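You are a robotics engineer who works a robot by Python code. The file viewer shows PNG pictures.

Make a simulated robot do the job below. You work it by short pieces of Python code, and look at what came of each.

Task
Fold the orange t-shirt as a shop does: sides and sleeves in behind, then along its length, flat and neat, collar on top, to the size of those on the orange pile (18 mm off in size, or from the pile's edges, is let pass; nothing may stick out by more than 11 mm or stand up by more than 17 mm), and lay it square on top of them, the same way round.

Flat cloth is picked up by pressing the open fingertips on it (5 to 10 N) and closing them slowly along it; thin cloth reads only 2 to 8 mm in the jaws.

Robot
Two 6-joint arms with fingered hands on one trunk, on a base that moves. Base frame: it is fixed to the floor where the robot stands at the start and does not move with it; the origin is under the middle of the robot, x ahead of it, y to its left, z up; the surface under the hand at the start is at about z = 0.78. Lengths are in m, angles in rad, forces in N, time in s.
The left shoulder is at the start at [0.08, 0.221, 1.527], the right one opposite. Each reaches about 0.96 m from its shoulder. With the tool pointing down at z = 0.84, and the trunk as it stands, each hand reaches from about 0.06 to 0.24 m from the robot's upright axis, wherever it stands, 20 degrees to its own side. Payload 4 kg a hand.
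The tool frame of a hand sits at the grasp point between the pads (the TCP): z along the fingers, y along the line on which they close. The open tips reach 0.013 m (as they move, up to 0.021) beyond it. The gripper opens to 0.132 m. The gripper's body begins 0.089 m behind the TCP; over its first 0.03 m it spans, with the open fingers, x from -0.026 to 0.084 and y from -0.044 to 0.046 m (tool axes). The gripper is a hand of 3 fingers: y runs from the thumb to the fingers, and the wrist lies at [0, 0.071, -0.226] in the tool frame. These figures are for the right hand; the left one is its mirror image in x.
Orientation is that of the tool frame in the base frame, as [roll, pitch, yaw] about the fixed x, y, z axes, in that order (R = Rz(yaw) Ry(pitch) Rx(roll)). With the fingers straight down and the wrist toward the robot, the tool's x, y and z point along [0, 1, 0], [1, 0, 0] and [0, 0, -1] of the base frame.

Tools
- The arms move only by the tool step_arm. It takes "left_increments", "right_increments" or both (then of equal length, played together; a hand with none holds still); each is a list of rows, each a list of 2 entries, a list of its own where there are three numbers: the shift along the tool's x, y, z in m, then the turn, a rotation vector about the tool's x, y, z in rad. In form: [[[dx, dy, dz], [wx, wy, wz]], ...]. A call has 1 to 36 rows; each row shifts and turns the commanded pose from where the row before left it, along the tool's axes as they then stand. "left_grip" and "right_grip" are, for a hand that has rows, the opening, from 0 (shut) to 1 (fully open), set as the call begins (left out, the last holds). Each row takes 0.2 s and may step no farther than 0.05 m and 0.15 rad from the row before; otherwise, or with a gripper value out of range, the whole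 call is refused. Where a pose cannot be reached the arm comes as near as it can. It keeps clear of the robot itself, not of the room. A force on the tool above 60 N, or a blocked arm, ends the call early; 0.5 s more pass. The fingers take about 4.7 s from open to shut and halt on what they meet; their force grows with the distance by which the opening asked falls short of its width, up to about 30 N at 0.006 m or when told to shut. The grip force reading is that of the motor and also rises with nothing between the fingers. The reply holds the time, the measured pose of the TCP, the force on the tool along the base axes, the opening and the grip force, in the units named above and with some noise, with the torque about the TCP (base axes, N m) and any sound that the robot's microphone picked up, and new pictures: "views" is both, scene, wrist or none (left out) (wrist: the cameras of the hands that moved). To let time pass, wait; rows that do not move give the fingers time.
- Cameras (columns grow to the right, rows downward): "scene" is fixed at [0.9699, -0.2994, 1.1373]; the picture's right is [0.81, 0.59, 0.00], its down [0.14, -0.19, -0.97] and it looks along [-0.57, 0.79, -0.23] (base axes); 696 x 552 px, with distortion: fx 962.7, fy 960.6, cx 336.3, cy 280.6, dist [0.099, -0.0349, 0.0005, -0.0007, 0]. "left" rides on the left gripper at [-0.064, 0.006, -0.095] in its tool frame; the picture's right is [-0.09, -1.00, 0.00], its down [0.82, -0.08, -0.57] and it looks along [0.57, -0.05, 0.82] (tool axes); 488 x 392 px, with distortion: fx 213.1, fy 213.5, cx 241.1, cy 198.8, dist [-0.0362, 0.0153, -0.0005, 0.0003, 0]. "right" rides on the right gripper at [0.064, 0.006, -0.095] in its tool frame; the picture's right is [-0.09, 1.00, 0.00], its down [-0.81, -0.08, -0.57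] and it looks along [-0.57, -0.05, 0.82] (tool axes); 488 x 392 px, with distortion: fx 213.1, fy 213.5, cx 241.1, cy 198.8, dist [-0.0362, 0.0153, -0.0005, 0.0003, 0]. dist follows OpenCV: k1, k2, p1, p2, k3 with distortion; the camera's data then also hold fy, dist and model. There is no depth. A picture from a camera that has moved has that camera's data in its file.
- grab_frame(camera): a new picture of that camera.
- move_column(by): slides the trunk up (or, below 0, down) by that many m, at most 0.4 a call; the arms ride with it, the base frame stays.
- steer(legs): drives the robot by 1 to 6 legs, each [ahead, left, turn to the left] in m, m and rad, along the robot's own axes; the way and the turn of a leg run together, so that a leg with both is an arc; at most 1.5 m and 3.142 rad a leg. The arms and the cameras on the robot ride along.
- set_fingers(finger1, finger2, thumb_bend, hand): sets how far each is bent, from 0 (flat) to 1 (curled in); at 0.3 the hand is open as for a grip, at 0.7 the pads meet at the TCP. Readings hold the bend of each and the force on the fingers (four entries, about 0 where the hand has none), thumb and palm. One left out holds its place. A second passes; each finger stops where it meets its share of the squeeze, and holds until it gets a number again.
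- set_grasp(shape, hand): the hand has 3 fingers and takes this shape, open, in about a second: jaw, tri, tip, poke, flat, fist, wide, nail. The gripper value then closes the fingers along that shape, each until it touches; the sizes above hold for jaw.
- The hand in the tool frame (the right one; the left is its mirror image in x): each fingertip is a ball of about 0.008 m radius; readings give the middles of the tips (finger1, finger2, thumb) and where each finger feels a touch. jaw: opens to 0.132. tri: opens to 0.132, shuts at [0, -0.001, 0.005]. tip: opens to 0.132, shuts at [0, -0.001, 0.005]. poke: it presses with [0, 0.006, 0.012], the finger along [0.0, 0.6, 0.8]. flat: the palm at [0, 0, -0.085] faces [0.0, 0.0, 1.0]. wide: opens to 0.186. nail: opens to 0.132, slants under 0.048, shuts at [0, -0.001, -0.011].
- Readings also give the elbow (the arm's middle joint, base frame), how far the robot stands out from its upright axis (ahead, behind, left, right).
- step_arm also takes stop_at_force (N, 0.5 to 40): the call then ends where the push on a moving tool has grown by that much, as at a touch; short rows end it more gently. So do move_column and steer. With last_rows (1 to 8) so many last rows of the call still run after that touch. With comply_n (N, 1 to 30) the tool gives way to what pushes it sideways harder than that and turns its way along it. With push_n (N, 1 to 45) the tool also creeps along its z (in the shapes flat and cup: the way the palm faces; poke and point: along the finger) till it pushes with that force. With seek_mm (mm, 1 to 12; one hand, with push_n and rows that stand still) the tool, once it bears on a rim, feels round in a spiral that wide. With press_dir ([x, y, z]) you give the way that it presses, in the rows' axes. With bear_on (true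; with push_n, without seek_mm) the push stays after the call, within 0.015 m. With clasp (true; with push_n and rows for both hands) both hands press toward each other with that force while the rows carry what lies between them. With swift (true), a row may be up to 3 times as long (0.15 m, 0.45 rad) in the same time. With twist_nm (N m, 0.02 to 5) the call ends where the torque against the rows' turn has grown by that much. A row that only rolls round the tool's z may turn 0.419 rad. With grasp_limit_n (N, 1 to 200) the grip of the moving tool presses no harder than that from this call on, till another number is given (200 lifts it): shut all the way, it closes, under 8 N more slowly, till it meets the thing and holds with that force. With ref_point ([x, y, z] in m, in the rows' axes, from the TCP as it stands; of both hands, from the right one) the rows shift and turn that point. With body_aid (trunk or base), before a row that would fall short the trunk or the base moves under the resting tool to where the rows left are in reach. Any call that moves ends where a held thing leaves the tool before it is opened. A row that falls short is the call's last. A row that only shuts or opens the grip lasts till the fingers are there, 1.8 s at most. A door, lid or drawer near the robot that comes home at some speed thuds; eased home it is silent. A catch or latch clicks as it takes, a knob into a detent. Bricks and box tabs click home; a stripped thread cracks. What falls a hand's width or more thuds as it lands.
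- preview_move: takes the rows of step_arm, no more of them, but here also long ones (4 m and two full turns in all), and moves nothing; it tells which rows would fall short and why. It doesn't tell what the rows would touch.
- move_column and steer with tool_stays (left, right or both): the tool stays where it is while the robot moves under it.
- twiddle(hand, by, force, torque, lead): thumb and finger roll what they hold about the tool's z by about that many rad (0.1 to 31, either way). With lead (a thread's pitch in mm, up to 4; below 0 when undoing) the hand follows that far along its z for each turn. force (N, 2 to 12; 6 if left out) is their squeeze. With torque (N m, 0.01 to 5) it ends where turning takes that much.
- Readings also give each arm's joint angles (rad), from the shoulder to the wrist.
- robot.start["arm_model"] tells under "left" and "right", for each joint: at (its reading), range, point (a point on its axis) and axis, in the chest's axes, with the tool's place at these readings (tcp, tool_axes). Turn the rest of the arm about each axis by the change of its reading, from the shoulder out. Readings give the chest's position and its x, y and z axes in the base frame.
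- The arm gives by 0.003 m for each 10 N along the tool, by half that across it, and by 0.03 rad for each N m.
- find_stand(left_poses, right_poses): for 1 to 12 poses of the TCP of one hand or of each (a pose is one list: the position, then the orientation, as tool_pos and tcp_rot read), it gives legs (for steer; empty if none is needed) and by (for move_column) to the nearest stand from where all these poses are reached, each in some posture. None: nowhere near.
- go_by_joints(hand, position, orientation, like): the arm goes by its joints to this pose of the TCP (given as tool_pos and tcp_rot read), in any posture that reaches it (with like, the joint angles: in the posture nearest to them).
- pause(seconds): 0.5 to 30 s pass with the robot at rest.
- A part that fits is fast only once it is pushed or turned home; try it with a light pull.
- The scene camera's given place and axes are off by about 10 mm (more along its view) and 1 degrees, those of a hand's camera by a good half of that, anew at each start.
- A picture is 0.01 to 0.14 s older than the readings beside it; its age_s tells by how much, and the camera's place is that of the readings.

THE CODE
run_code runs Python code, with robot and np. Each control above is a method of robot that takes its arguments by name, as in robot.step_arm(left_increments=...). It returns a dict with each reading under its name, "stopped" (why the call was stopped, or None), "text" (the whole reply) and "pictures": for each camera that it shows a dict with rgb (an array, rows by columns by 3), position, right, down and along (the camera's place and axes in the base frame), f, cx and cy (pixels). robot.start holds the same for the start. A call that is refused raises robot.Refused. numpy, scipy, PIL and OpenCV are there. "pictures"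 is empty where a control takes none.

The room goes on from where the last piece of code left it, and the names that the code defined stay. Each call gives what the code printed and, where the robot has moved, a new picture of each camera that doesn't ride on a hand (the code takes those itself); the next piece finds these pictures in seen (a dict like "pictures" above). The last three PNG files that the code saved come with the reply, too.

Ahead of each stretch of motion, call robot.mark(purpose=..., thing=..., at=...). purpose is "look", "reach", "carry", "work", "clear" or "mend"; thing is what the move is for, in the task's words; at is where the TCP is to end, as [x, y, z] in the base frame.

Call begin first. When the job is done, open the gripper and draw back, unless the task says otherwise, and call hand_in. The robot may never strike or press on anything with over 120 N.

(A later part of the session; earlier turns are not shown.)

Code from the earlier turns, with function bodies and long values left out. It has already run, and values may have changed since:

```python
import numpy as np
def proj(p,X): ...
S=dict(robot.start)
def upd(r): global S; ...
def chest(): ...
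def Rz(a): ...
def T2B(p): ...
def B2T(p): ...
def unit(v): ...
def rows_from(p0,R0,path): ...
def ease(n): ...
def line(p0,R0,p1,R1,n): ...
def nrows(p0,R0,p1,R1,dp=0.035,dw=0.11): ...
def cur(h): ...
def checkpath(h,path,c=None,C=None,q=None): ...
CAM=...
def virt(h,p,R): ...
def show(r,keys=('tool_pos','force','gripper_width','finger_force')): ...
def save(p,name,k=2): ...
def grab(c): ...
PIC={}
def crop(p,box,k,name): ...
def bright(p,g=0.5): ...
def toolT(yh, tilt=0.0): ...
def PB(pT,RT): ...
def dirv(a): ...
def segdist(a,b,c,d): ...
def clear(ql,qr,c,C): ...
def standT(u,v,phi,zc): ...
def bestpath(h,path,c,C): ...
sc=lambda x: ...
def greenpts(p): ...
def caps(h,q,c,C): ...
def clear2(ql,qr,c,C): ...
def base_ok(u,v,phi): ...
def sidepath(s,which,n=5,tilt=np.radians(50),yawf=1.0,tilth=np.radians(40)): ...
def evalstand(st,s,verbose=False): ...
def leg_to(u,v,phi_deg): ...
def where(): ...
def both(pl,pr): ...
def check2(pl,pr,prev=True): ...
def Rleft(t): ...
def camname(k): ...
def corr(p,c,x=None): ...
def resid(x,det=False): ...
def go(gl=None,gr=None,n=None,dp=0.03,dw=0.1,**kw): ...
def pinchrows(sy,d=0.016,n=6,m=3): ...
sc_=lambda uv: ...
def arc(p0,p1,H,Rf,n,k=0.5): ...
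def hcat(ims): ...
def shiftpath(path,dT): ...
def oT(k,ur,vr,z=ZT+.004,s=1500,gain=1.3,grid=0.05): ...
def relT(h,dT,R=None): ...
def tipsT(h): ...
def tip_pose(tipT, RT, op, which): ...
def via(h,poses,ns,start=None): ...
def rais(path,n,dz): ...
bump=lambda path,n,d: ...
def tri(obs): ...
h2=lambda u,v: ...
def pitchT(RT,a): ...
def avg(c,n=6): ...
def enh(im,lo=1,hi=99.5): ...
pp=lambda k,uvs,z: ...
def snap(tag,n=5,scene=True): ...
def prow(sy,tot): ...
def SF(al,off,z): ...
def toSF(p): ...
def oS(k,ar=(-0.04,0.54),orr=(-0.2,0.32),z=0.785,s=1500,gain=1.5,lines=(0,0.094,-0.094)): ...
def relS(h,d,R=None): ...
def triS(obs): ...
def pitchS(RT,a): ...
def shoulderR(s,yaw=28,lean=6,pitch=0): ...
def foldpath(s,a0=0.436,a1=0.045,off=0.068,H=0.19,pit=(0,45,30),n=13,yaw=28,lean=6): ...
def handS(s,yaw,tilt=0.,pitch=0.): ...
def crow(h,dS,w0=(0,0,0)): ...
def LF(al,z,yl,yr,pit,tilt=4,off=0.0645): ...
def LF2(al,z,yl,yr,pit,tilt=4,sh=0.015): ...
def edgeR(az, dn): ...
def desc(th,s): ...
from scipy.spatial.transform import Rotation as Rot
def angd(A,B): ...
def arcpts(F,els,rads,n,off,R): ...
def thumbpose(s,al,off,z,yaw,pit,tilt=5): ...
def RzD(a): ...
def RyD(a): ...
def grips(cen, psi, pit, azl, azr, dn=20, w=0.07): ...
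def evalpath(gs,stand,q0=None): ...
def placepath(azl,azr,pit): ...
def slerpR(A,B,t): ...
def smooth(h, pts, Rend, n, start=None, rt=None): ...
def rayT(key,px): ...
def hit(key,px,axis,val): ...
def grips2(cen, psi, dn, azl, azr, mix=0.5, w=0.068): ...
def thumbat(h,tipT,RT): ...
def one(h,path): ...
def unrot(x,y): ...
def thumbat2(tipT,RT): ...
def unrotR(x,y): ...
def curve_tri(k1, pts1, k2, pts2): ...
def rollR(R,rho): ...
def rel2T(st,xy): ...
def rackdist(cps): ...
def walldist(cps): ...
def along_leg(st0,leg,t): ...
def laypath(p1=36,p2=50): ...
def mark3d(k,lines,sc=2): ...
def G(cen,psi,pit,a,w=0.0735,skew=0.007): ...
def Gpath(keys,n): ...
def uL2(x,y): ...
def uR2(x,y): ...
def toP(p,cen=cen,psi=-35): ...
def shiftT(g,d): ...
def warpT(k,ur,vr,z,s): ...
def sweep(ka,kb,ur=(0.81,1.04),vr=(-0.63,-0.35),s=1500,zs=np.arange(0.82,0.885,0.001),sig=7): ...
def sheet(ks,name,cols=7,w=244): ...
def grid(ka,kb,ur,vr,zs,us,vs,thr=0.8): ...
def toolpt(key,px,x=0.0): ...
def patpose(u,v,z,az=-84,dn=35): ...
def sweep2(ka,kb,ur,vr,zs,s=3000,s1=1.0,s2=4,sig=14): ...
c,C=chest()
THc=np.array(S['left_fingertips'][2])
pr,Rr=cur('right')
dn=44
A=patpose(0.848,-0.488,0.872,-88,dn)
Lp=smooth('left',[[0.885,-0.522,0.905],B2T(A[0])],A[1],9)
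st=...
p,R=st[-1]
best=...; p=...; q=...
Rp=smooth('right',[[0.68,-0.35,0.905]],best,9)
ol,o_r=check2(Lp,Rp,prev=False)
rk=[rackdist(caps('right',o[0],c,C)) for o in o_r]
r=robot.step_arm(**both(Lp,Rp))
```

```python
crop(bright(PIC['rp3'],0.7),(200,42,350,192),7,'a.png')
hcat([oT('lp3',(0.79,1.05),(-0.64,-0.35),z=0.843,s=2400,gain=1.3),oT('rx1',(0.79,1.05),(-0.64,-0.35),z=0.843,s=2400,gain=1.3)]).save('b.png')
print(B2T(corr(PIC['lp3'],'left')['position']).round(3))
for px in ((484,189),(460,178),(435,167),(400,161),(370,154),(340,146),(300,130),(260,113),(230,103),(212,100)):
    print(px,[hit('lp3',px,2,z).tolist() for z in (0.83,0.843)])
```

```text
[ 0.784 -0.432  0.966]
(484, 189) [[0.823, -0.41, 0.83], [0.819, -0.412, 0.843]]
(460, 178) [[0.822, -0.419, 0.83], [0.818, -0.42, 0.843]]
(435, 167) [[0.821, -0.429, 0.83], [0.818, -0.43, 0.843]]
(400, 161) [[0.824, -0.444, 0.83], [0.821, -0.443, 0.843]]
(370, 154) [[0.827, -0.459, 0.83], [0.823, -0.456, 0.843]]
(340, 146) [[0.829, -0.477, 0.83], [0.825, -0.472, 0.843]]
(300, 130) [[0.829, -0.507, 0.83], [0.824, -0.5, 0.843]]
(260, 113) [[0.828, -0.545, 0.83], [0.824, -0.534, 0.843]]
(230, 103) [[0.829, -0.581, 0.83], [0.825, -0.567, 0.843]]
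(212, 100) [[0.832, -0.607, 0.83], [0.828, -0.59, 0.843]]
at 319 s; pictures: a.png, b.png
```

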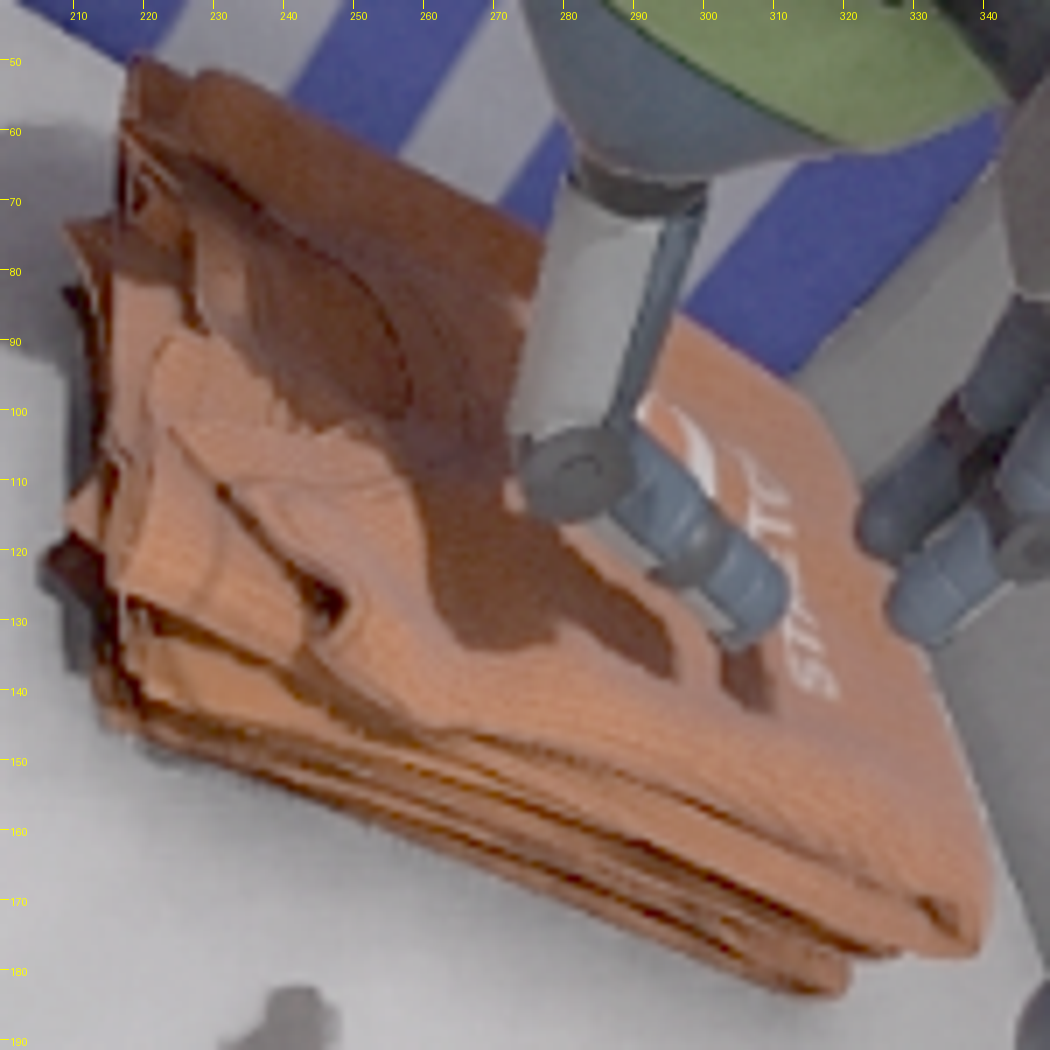

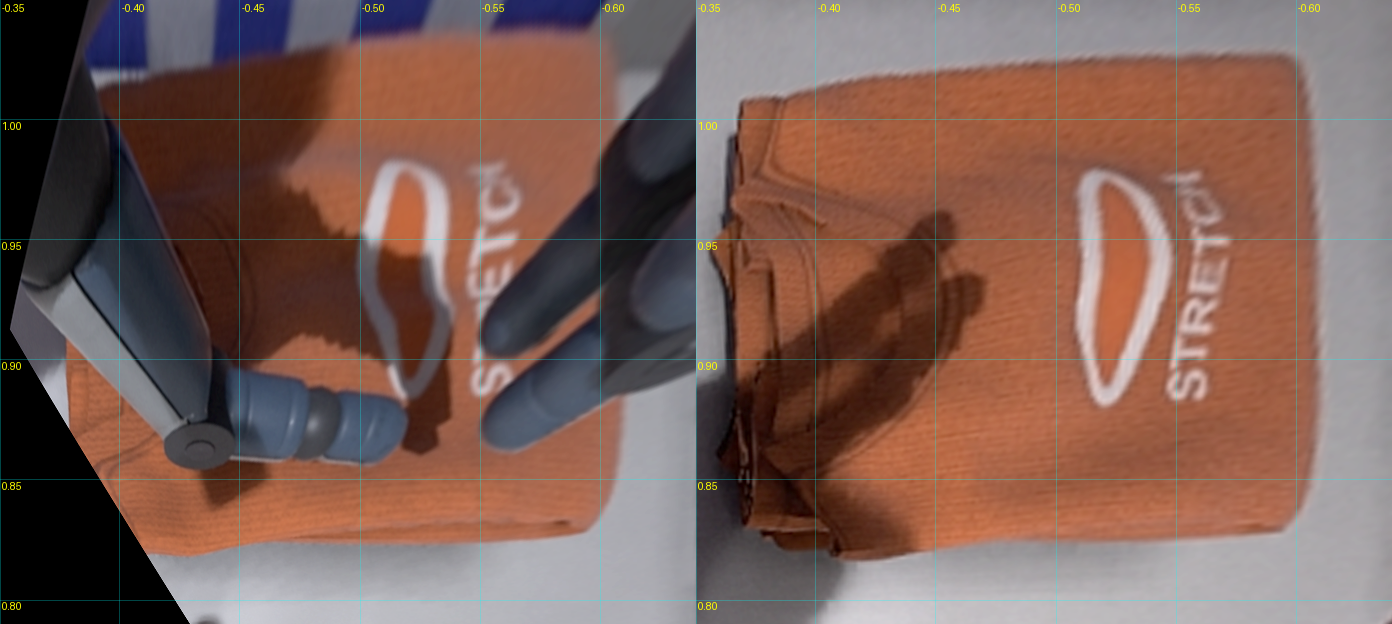

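```python
st=[patpose(u,v,z,-88,dn) for u,v,z in((0.848,-0.486,0.861),(0.848,-0.482,0.851),(0.849,-0.475,0.845),(0.851,-0.467,0.843),(0.853,-0.459,0.843),(0.855,-0.451,0.843),(0.857,-0.444,0.843))]
robot.mark(purpose='work',thing='orange t-shirt',at=[float(x) for x in st[-1][0]])
r=robot.step_arm(**both(st,None)); upd(r); show(r); print(tipsT('left').round(3))
snap('p4',n=3,scene=False)
crop(bright(PIC['rp4'],0.7),(200,42,350,192),7,'a.png')
```

```text
t 321.4 stopped None
  left T [0.8572, -0.4526, 0.8578] {'force': [-0.1, -1.3, 0.4], 'gripper_width': 0.016, 'finger_force': 0.0}
  right T [0.68, -0.3498, 0.9044] {'force': [1.0, 0.8, 0.0], 'gripper_width': 0.1303, 'finger_force': 0.0}
[[ 0.845 -0.466  0.864]
 [ 0.869 -0.466  0.866]
 [ 0.857 -0.444  0.843]]
at 322 s; pictures: scene, b.png, a.png
```

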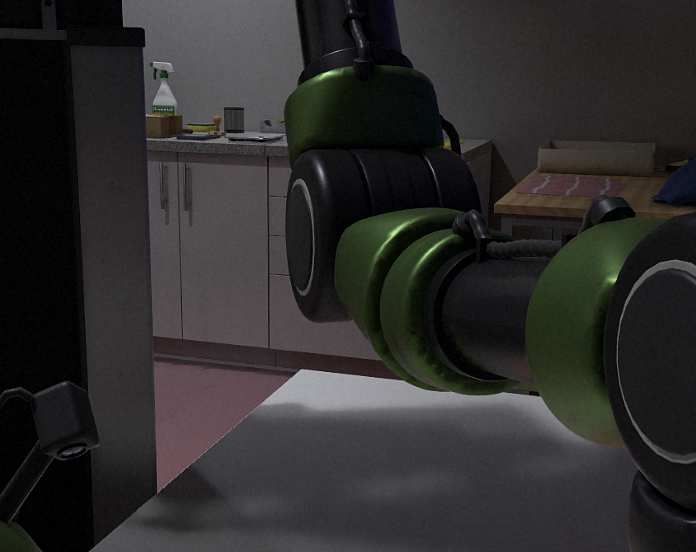

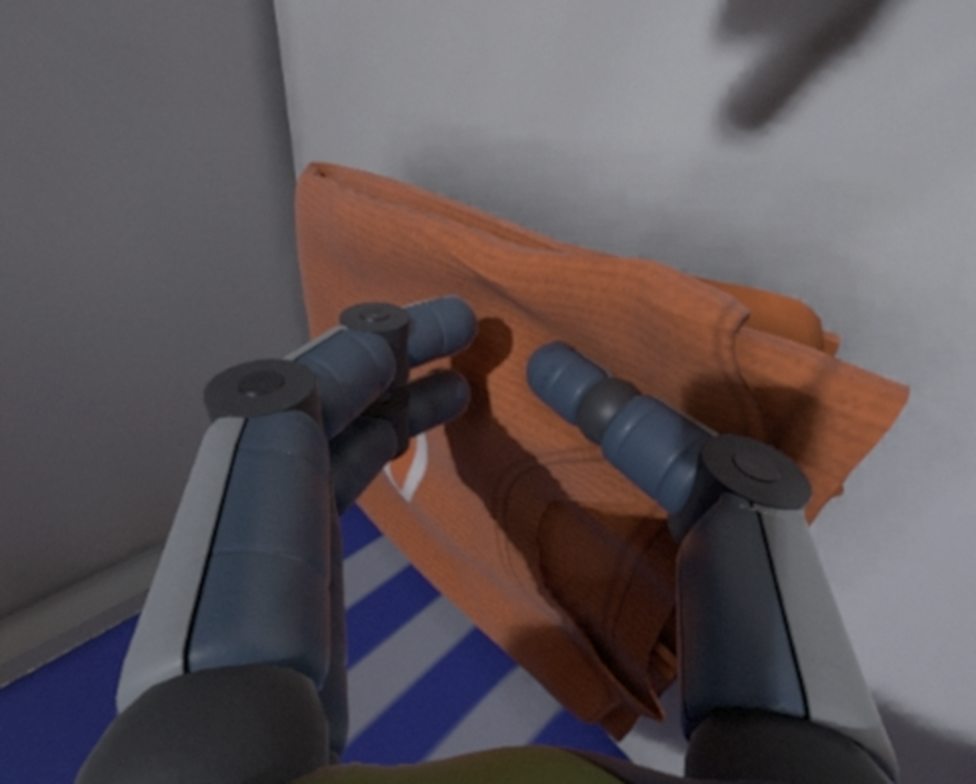

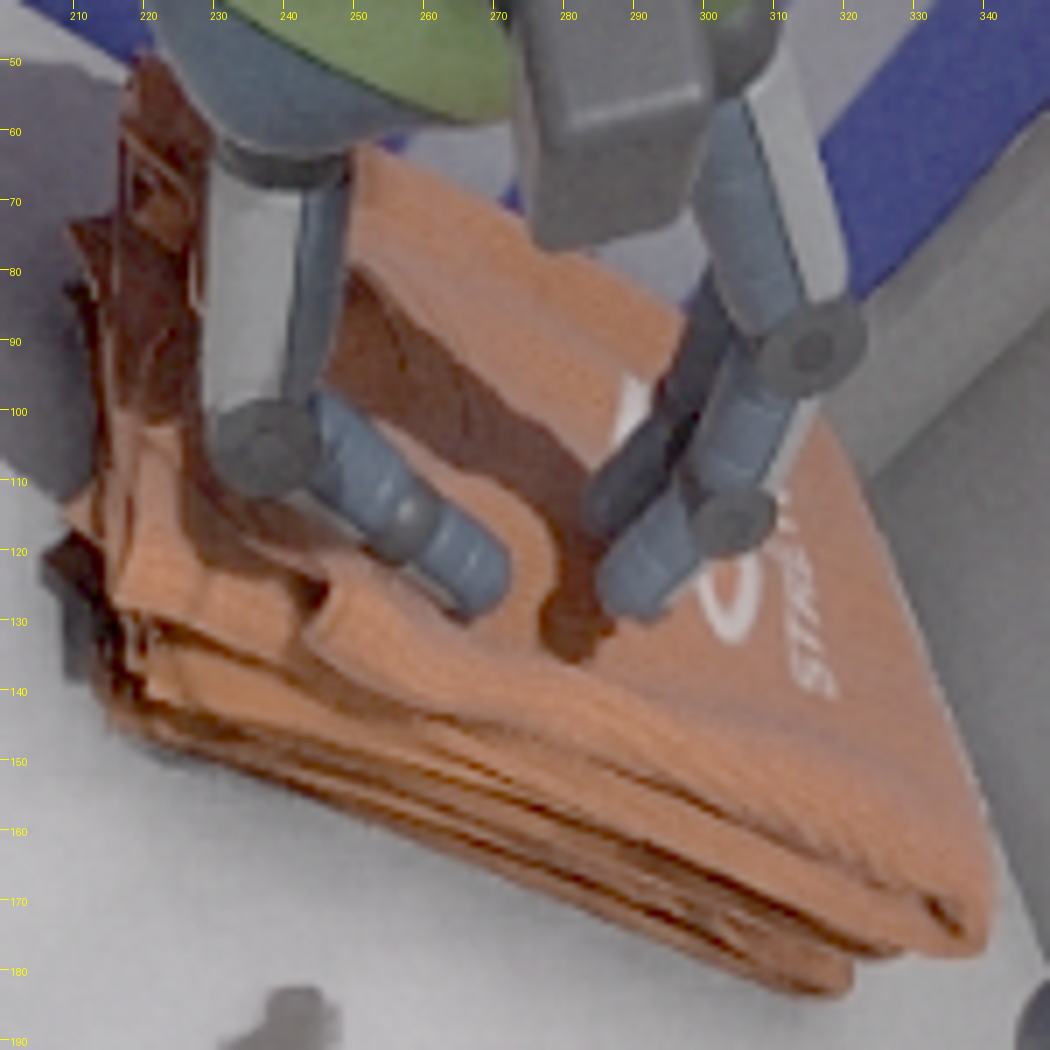

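```python
crop(bright(PIC['lp4'],0.8),(290,110,470,290),6,'a.png')
hcat([oT('lp4',(0.79,1.05),(-0.64,-0.35),z=0.84,s=2400,gain=1.3),oT('lp3',(0.79,1.05),(-0.64,-0.35),z=0.84,s=2400,gain=1.3)]).save('b.png')
print('shoulder',tri([('lp4',(374.5,157)),('rp4',(243.5,128.5))]),tri([('lp4',(374.5,157)),('rp4',(245.5,126))]))
print('hem',tri([('lp4',(454,194)),('rp4',(215.5,126))]))
print('hole',tri([('lp4',(160.5,86.5)),('rp4',(334,172))]))
```

```text
shoulder (array([ 0.8245, -0.4031,  0.8438]), [0.0002, 0.0002]) (array([ 0.8226, -0.4022,  0.8495]), [0.0001, 0.0001])
hem (array([ 0.8332, -0.374 ,  0.824 ]), [0.0001, 0.0001])
hole (array([ 0.8338, -0.5904,  0.8358]), [0.001, 0.001])
at 322 s; pictures: a.png, b.png
```

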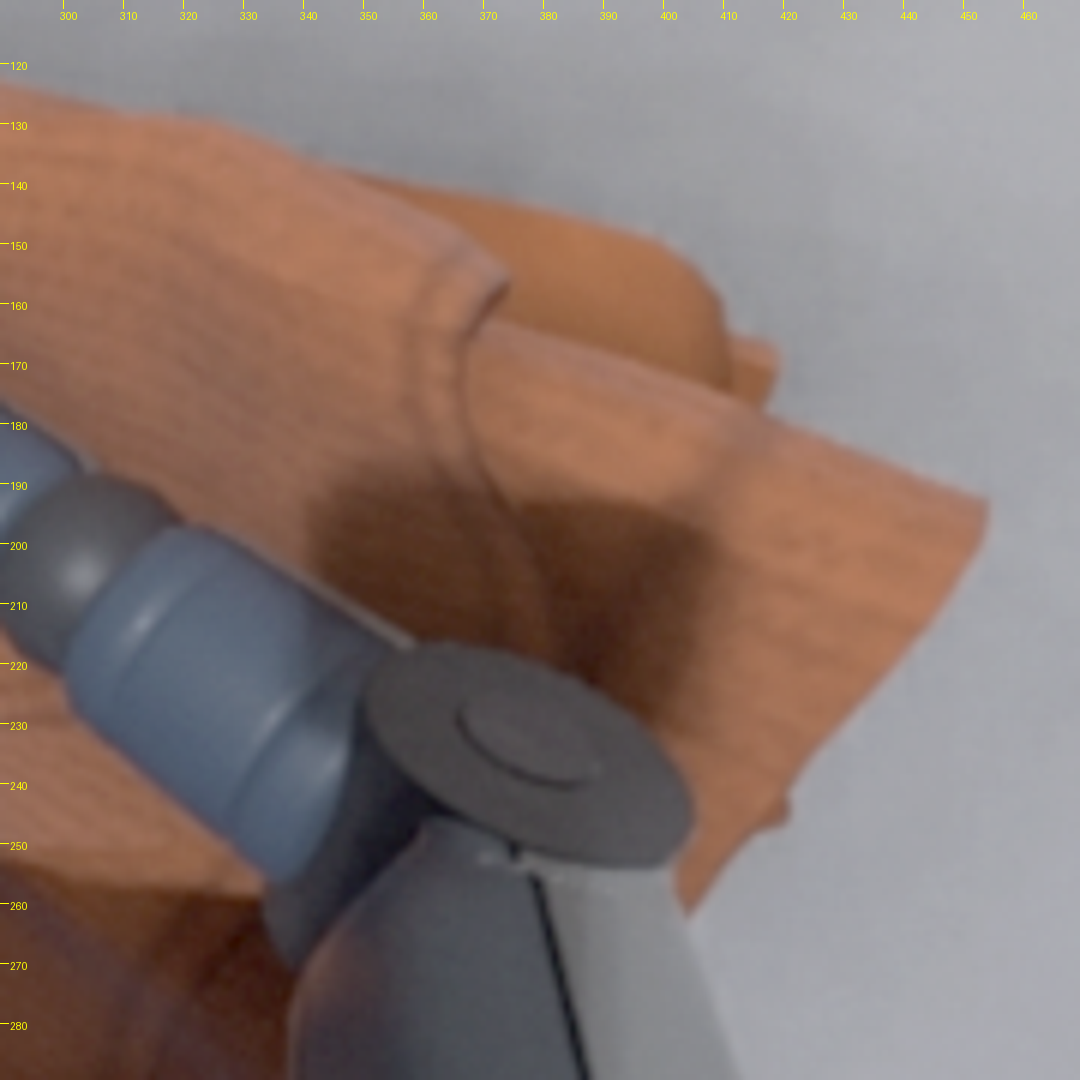

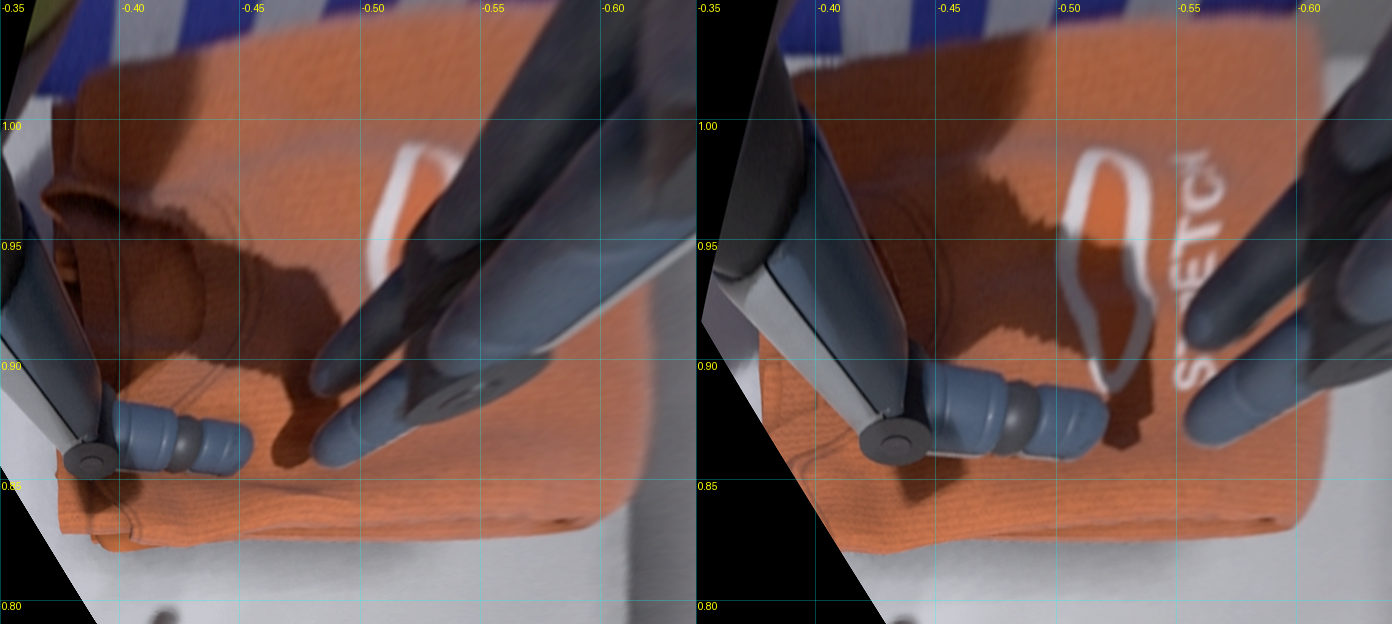

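```python
st=[patpose(u,v,z,-88,dn) for u,v,z in((0.859,-0.438,0.841),(0.861,-0.431,0.840),(0.863,-0.424,0.840),(0.865,-0.418,0.840),(0.867,-0.413,0.842),(0.868,-0.411,0.849),(0.868,-0.411,0.860))]
E=patpose(0.862,-0.405,0.925,-90,46)
upp=line(*st[-1],*E,4)
ol,o_r=check2(st+upp,None,prev=False)
robot.mark(purpose='work',thing='orange t-shirt',at=[float(x) for x in st[4][0]])
r=robot.step_arm(**both(st+upp,None)); upd(r); show(r); print(tipsT('left').round(3))
snap('p5',n=6,scene=False)
crop(bright(PIC['rp5'],0.7),(200,42,350,192),7,'a.png')
oT('lp5',(0.79,1.05),(-0.64,-0.35),z=0.842,s=2800,gain=1.3).save('c.png')
```

```text
err 0.0 0.0 margin 0.05 0.64 clear [0.07 0.07 0.07 0.07 0.07 0.08 0.08 0.08 0.09 0.1  0.11]
end q [-0.03  0.4   1.61  0.05 -1.96 -0.61] [-0.3  -0.17  1.92  0.78 -1.31  0.16]
t 324.9 stopped None
  left T [0.8614, -0.413, 0.9394] {'force': [0.0, -1.0, -0.5], 'gripper_width': 0.0137, 'finger_force': 0.0}
  right T [0.6799, -0.3497, 0.9045] {'force': [1.0, 0.7, 0.0], 'gripper_width': 0.1303, 'finger_force': 0.0}
[[ 0.849 -0.427  0.945]
 [ 0.873 -0.427  0.947]
 [ 0.862 -0.405  0.925]]
at 325 s; pictures: scene, b.png, a.png, c.png
```

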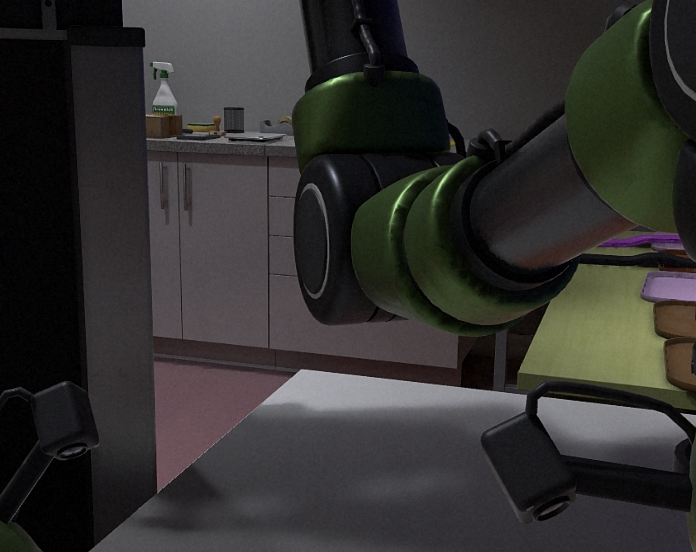

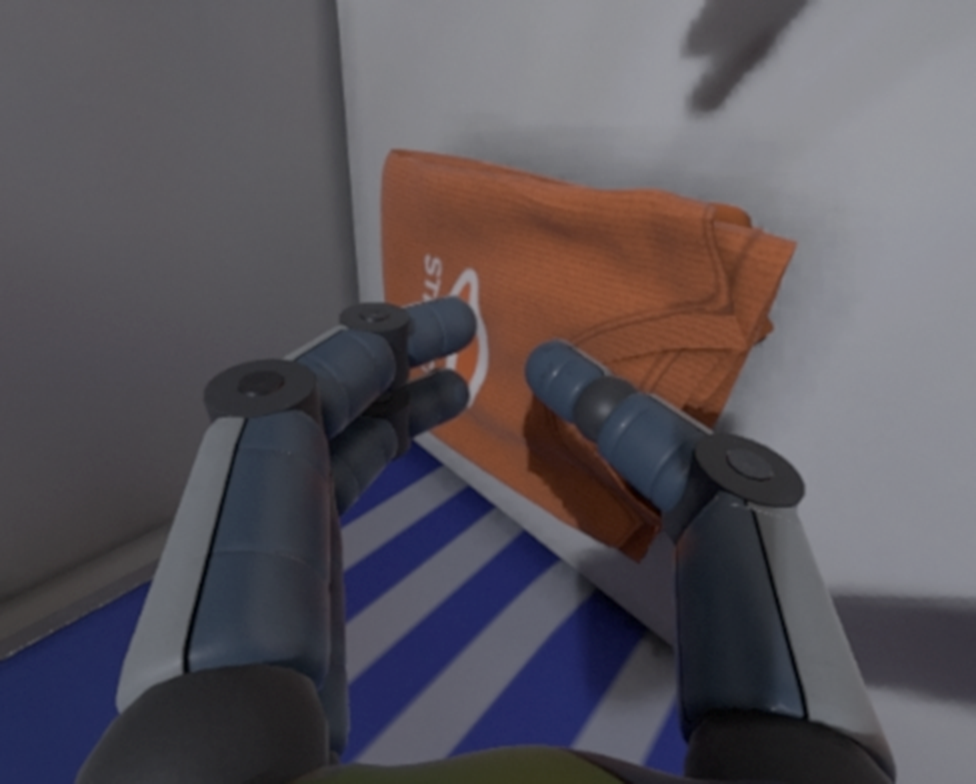

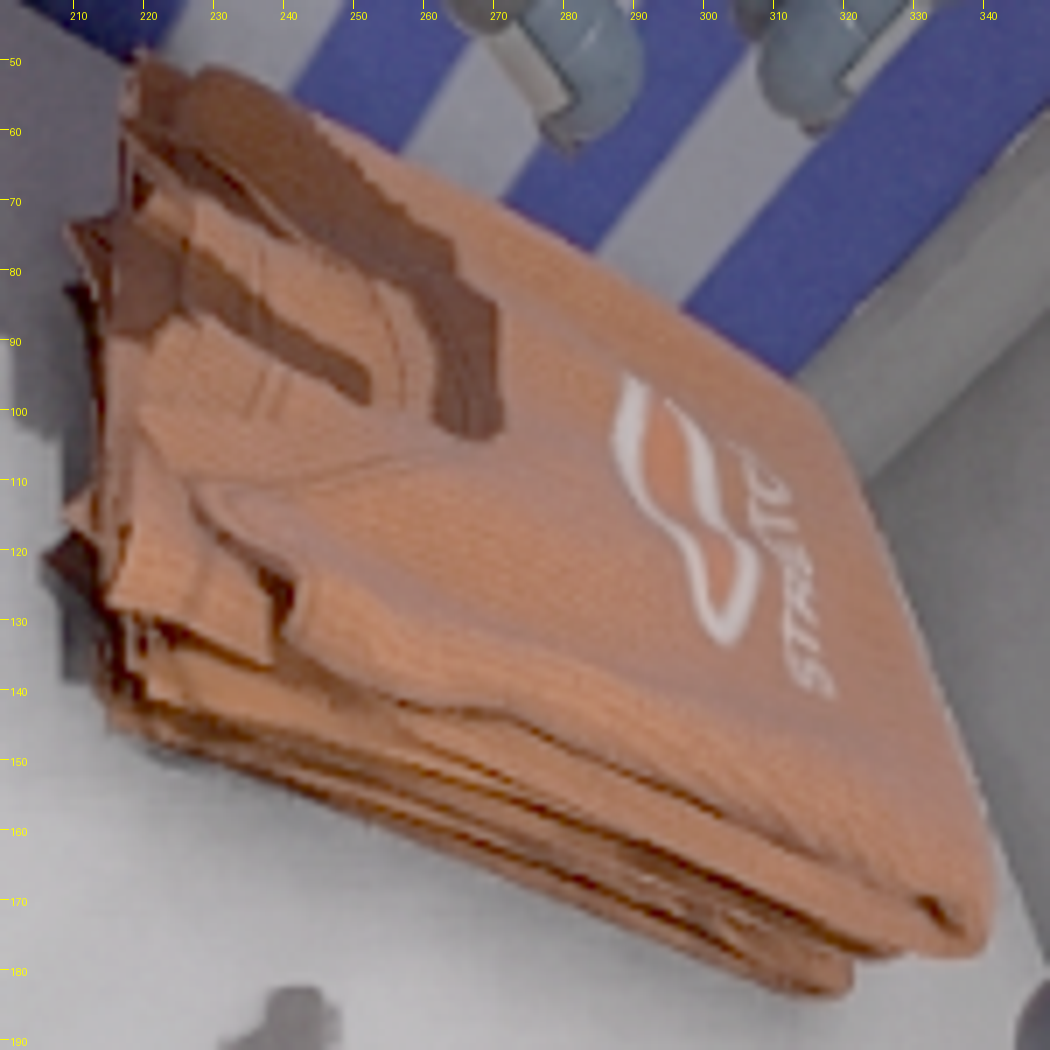

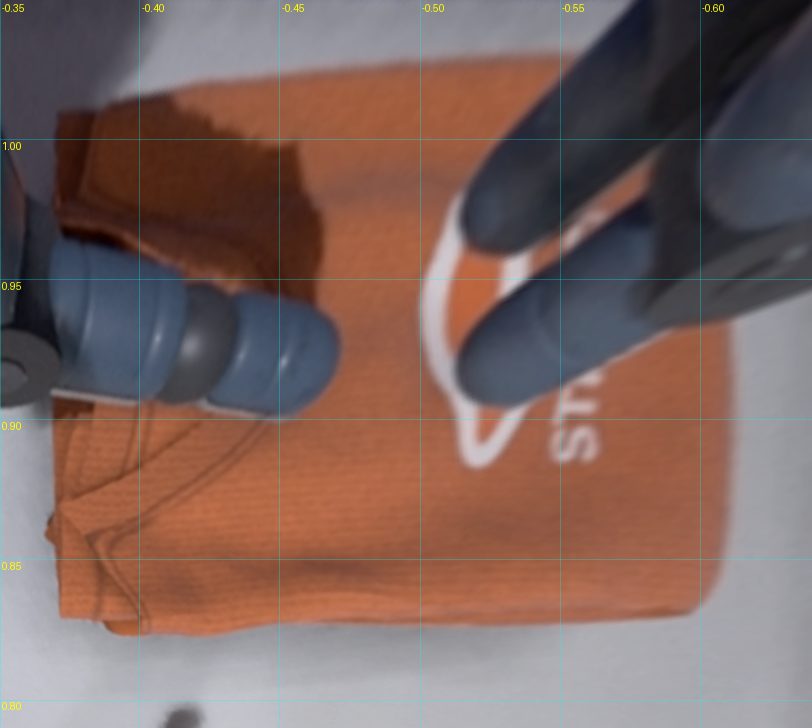

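```python
crop(bright(PIC['lp5'],0.7),(280,85,410,215),8,'a.png')
crop(bright(PIC['lp5'],0.45),(255,205,345,290),10,'b.png')
crop(bright(PIC['rp5'],0.5),(203,42,283,152),9,'c.png')
us=np.arange(1.01,0.82,-0.01); vs=np.arange(-0.385,-0.60,-0.015)
grid('lp5','rp5',(0.81,1.04),(-0.63,-0.35),np.arange(0.825,0.868,0.001),us,vs,0.75)
```

```text
-0.39 -0.40 -0.42 -0.43 -0.45 -0.46 -0.48 -0.49 -0.51 -0.52 -0.54 -0.55 -0.57 -0.58 -0.60
1.010   831   844     .     .     .     .     .     .     .     .     .     .     .     .     .
1.000   836     .     .     .   842   843     .     .     .     .     .     .     .     .     .
0.990   840     .     .     .   842   843     .     .     .     .     .     .     .     .     .
0.980     .     .     .     .     .     .     .     .   868   828     .     .     .     .     .
0.970     .     .     .     .     .     .     .     .   836   832     .     .     .     .     .
0.960     .     .     .     .     .   847   847   850   840   835     .     .     .     .     .
0.950     .     .     .     .     .   850   846   848   844     .     .     .     .     .     .
0.940     .     .     .     .     .   852   860   844   843     .     .     .     .     .     .
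0.930     .     .     .     .     .     .   862   844   843     .     .     .     .     .     .
0.920     .     .     .     .     .     .     .   844     .     .     .     .     .     .     .
0.910     .     .     .     .     .     .     .   846     .     .     .     .     .     .     .
0.900     .     .     .     .     .     .     .     .   850     .     .   842   842     .     .
0.890     .     .     .     .     .     .     .   851   847   844   843   842   842     .     .
0.880     .     .     .   845     .     .     .     .   844   843   842   841   842     .     .
0.870     .   838     .     .     .     .     .     .     .   843     .     .     .     .     .
0.860     .   838     .     .     .     .     .     .     .     .     .     .     .     .     .
0.850   836     .     .     .     .     .     .     .     .     .     .     .     .     .     .
0.840     .     .     .     .     .     .     .     .     .     .     .     .     .     .     .
0.830     .     .     .     .     .     .   837   837   838   837   837     .     .     .     .
0.820     .     .     .     .     .     .     .     .     .     .   837     .     .     .   867
at 325 s; pictures: a.png, b.png, c.png
```

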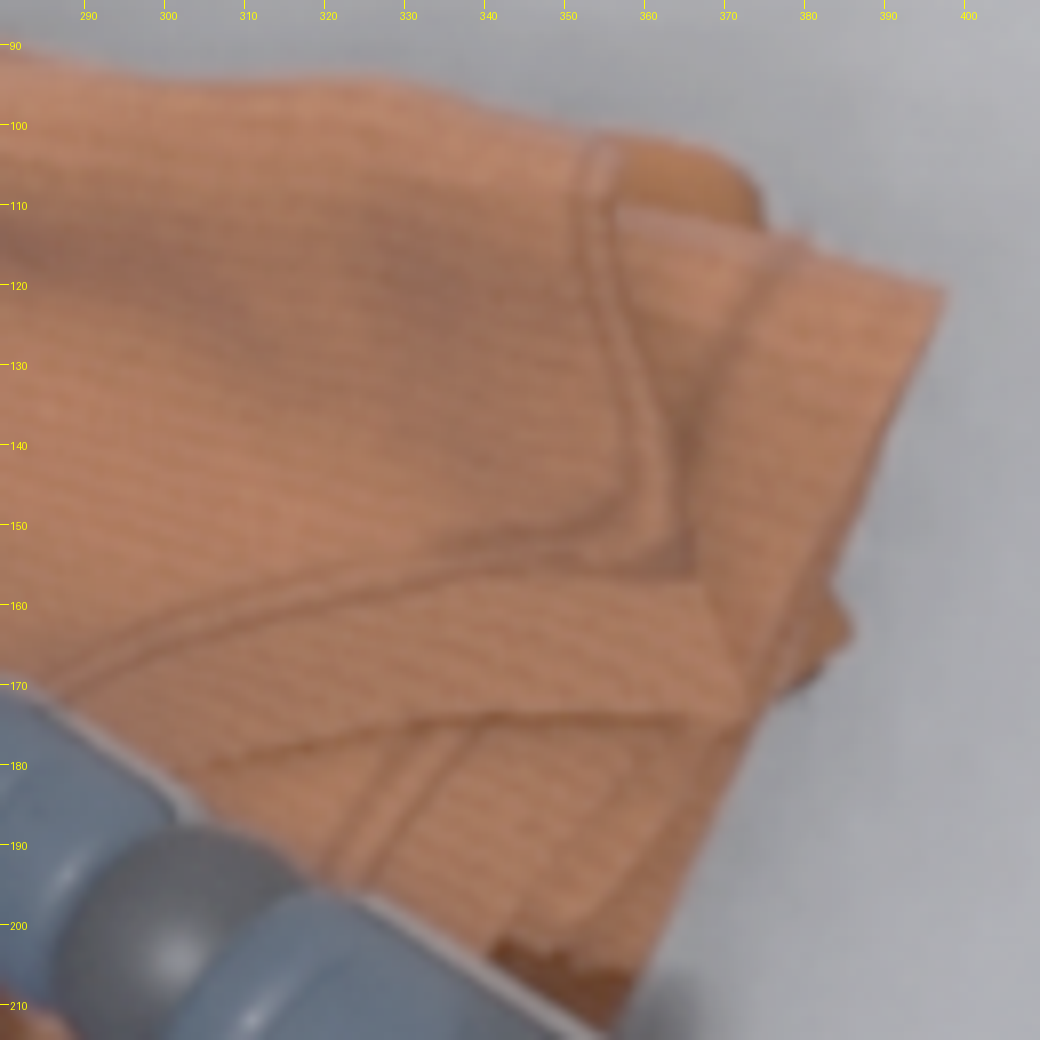

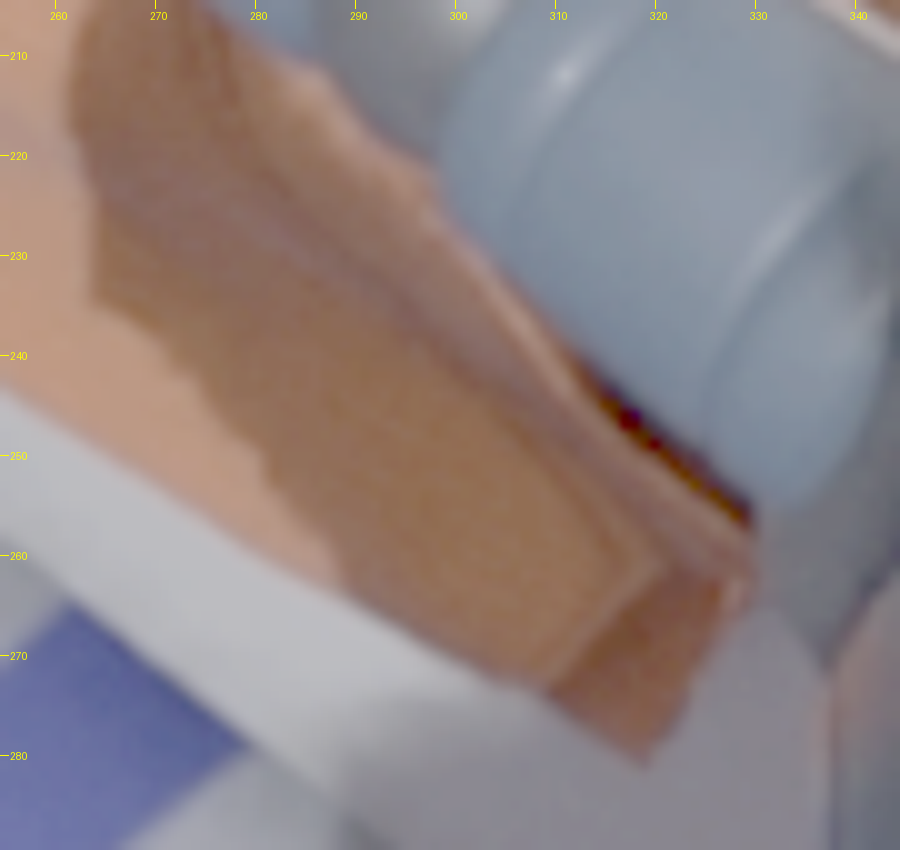

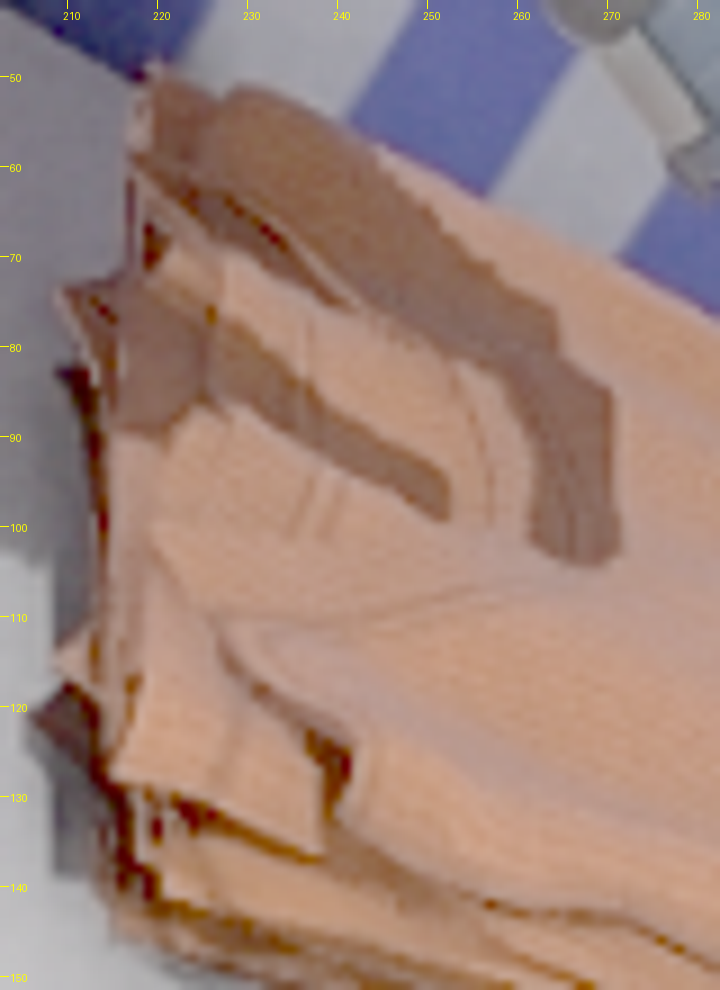

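```python
for n,a,b in (('R shoulder out',(357.5,102),(241,128.5)),('R shoulder top',(356.5,110),(241.5,123)),('R hem',(397.5,120.7),(215.5,126)),('R neck',(372.5,174),(219.5,99.5)),('R collar seam',(366,156.5),(225.5,110)),('L neck',(329.5,260),(217,59)),('L hem',(319,281),(219.5,48.5)),('L shoulder',(308,273),(227.5,51.5)),('L collar arch',(312,243),(233,65.5)),('pile R neck',(386,163.5),(208.5,115))):
    print(n,tri([('lp5',a),('rp5',b)]))
for px in ((325,94),(305,95),(280,89),(250,81),(220,76),(198,74.5)): print(px,hit('lp5',px,2,0.836))
print('fold',[hit('lp5',px,2,0.845).tolist() for px in((193,82),(191,100),(191.3,125),(192.5,148))])
print('far',[hit('rp5',px,0,u).tolist() for px,u in(((244,58),1.012),((270,70.5),1.017),((297,85),1.02),((313,96),1.02))])
```

```text
R shoulder out (array([ 0.8236, -0.4002,  0.843 ]), [0.0004, 0.0004])
R shoulder top (array([ 0.828 , -0.398 ,  0.8474]), [0.0, 0.0])
R hem (array([ 0.8324, -0.374 ,  0.8246]), [0.0002, 0.0002])
R neck (array([ 0.8715, -0.3724,  0.8366]), [0.0005, 0.0005])
R collar seam (array([ 0.8614, -0.383 ,  0.8328]), [0.0007, 0.0007])
L neck (array([ 0.9818, -0.3705,  0.8323]), [0.0018, 0.0018])
L hem (array([ 1.0185, -0.3718,  0.834 ]), [0.0, 0.0])
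L shoulder (array([ 1.0132, -0.3854,  0.8386]), [0.0007, 0.0007])
L collar arch (array([ 0.9625, -0.3921,  0.8446]), [0.0013, 0.0013])
pile R neck (array([ 0.8695, -0.3695,  0.8089]), [0.0, 0.0])
(325, 94) [ 0.824 -0.429  0.836]
(305, 95) [ 0.828 -0.447  0.836]
(280, 89) [ 0.827 -0.473  0.836]
(250, 81) [ 0.826 -0.511  0.836]
(220, 76) [ 0.828 -0.557  0.836]
(198, 74.5) [ 0.831 -0.599  0.836]
fold [[0.839, -0.597, 0.845], [0.861, -0.603, 0.845], [0.894, -0.605, 0.845], [0.928, -0.605, 0.845]]
far [[1.012, -0.414, 0.844], [1.017, -0.468, 0.849], [1.02, -0.534, 0.852], [1.02, -0.58, 0.852]]
at 325 s; pictures: none, as the robot has not moved
```

```python
E=PB(np.array([0.86,-0.27,0.97]),edgeR(-86,34))
Lp=smooth('left',[[0.862,-0.345,0.965],B2T(E[0])],E[1],12)
ol,o_r=check2(Lp,None,prev=False)
assert max(o[1] for o in ol)<0.003
robot.mark(purpose='clear',thing='orange t-shirt',at=[float(x) for x in E[0]])
r=robot.step_arm(**both(Lp,None),left_grip=1.0); upd(r); show(r); print(tipsT('left').round(3),tipsT('right').round(3))
snap('p6',n=6,scene=False)
crop(bright(PIC['rp6'],0.8),(200,42,350,192),7,'c.png')
```

```text
err 0.0 0.0 margin 0.01 0.64 clear [0.11 0.11 0.12 0.12 0.13 0.13 0.13 0.14 0.14 0.14 0.15 0.15]
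end q [ 0.25  0.06  2.1   0.22 -1.96 -0.73] [-0.3  -0.17  1.92  0.78 -1.31  0.16]
t 327.8 stopped None
  left T [0.8612, -0.2698, 0.9702] {'force': [0.3, -0.8, 0.0], 'gripper_width': 0.1843, 'finger_force': 0.0}
  right T [0.6801, -0.3494, 0.9045] {'force': [1.1, 0.9, -0.1], 'gripper_width': 0.1303, 'finger_force': 0.1}
[[ 0.853 -0.316  1.061]
 [ 0.877 -0.316  1.063]
 [ 0.857 -0.201  0.893]] [[ 0.688 -0.405  0.956]
 [ 0.679 -0.417  0.938]
 [ 0.684 -0.29   0.859]]
at 328 s; pictures: scene, a.png, b.png, c.png
```

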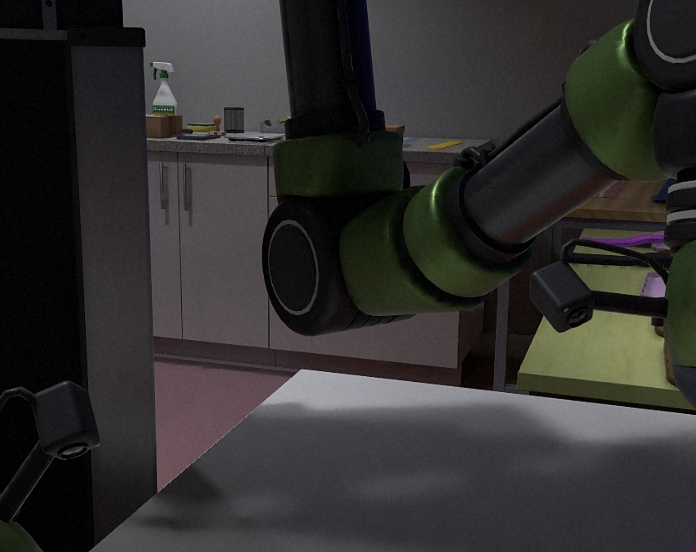

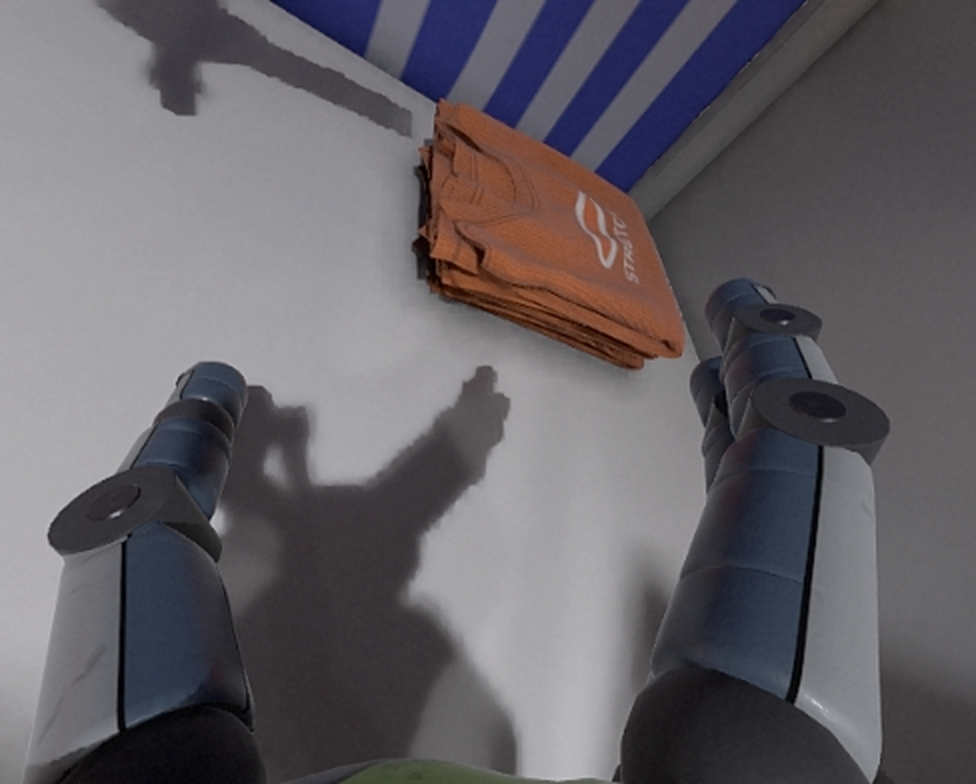

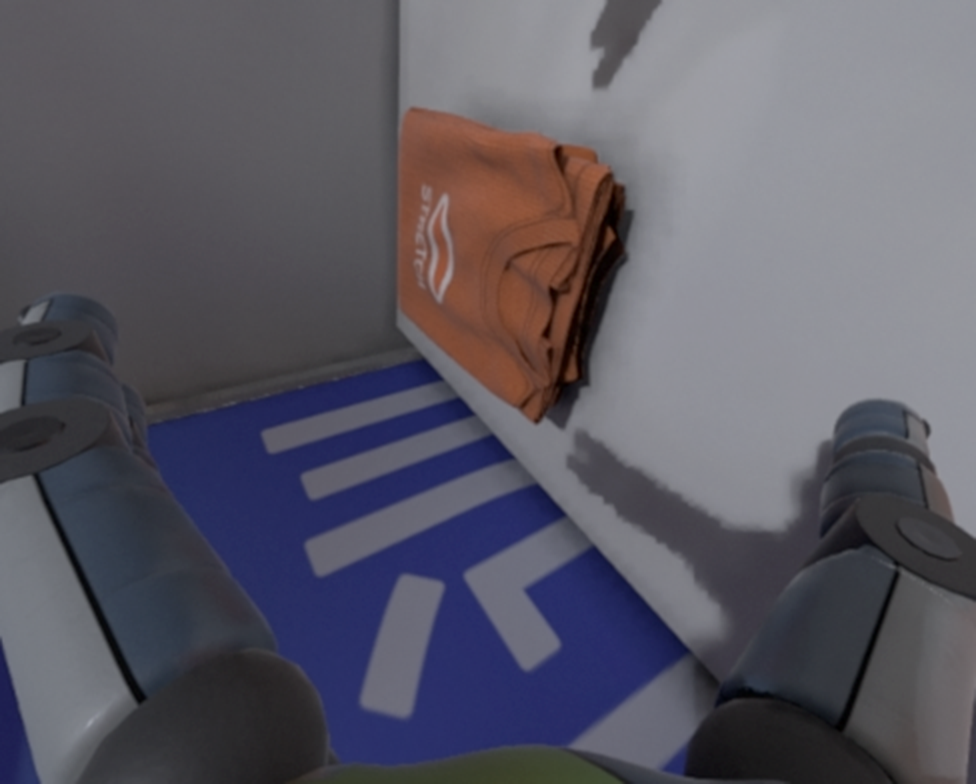

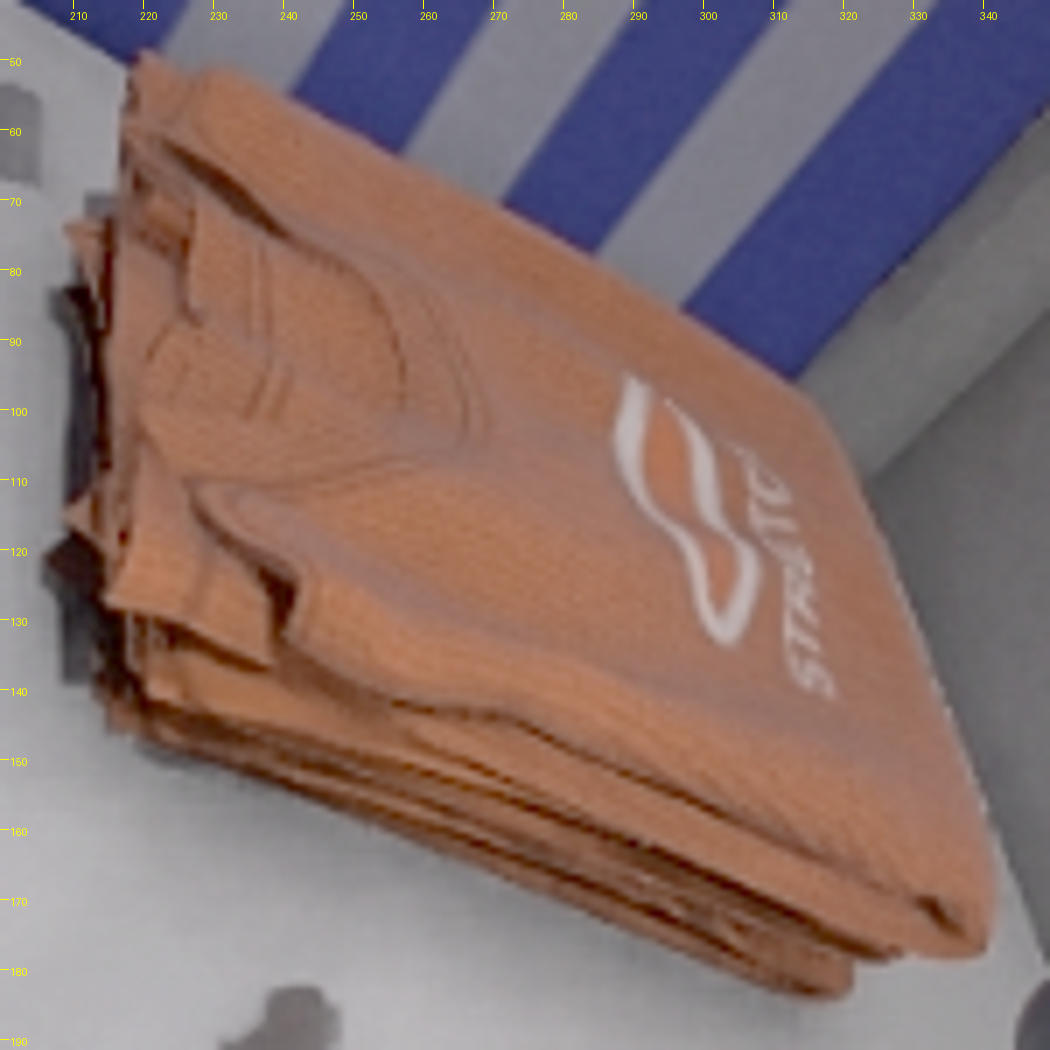

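Request:
hand_in()

```text
Handed in.
```

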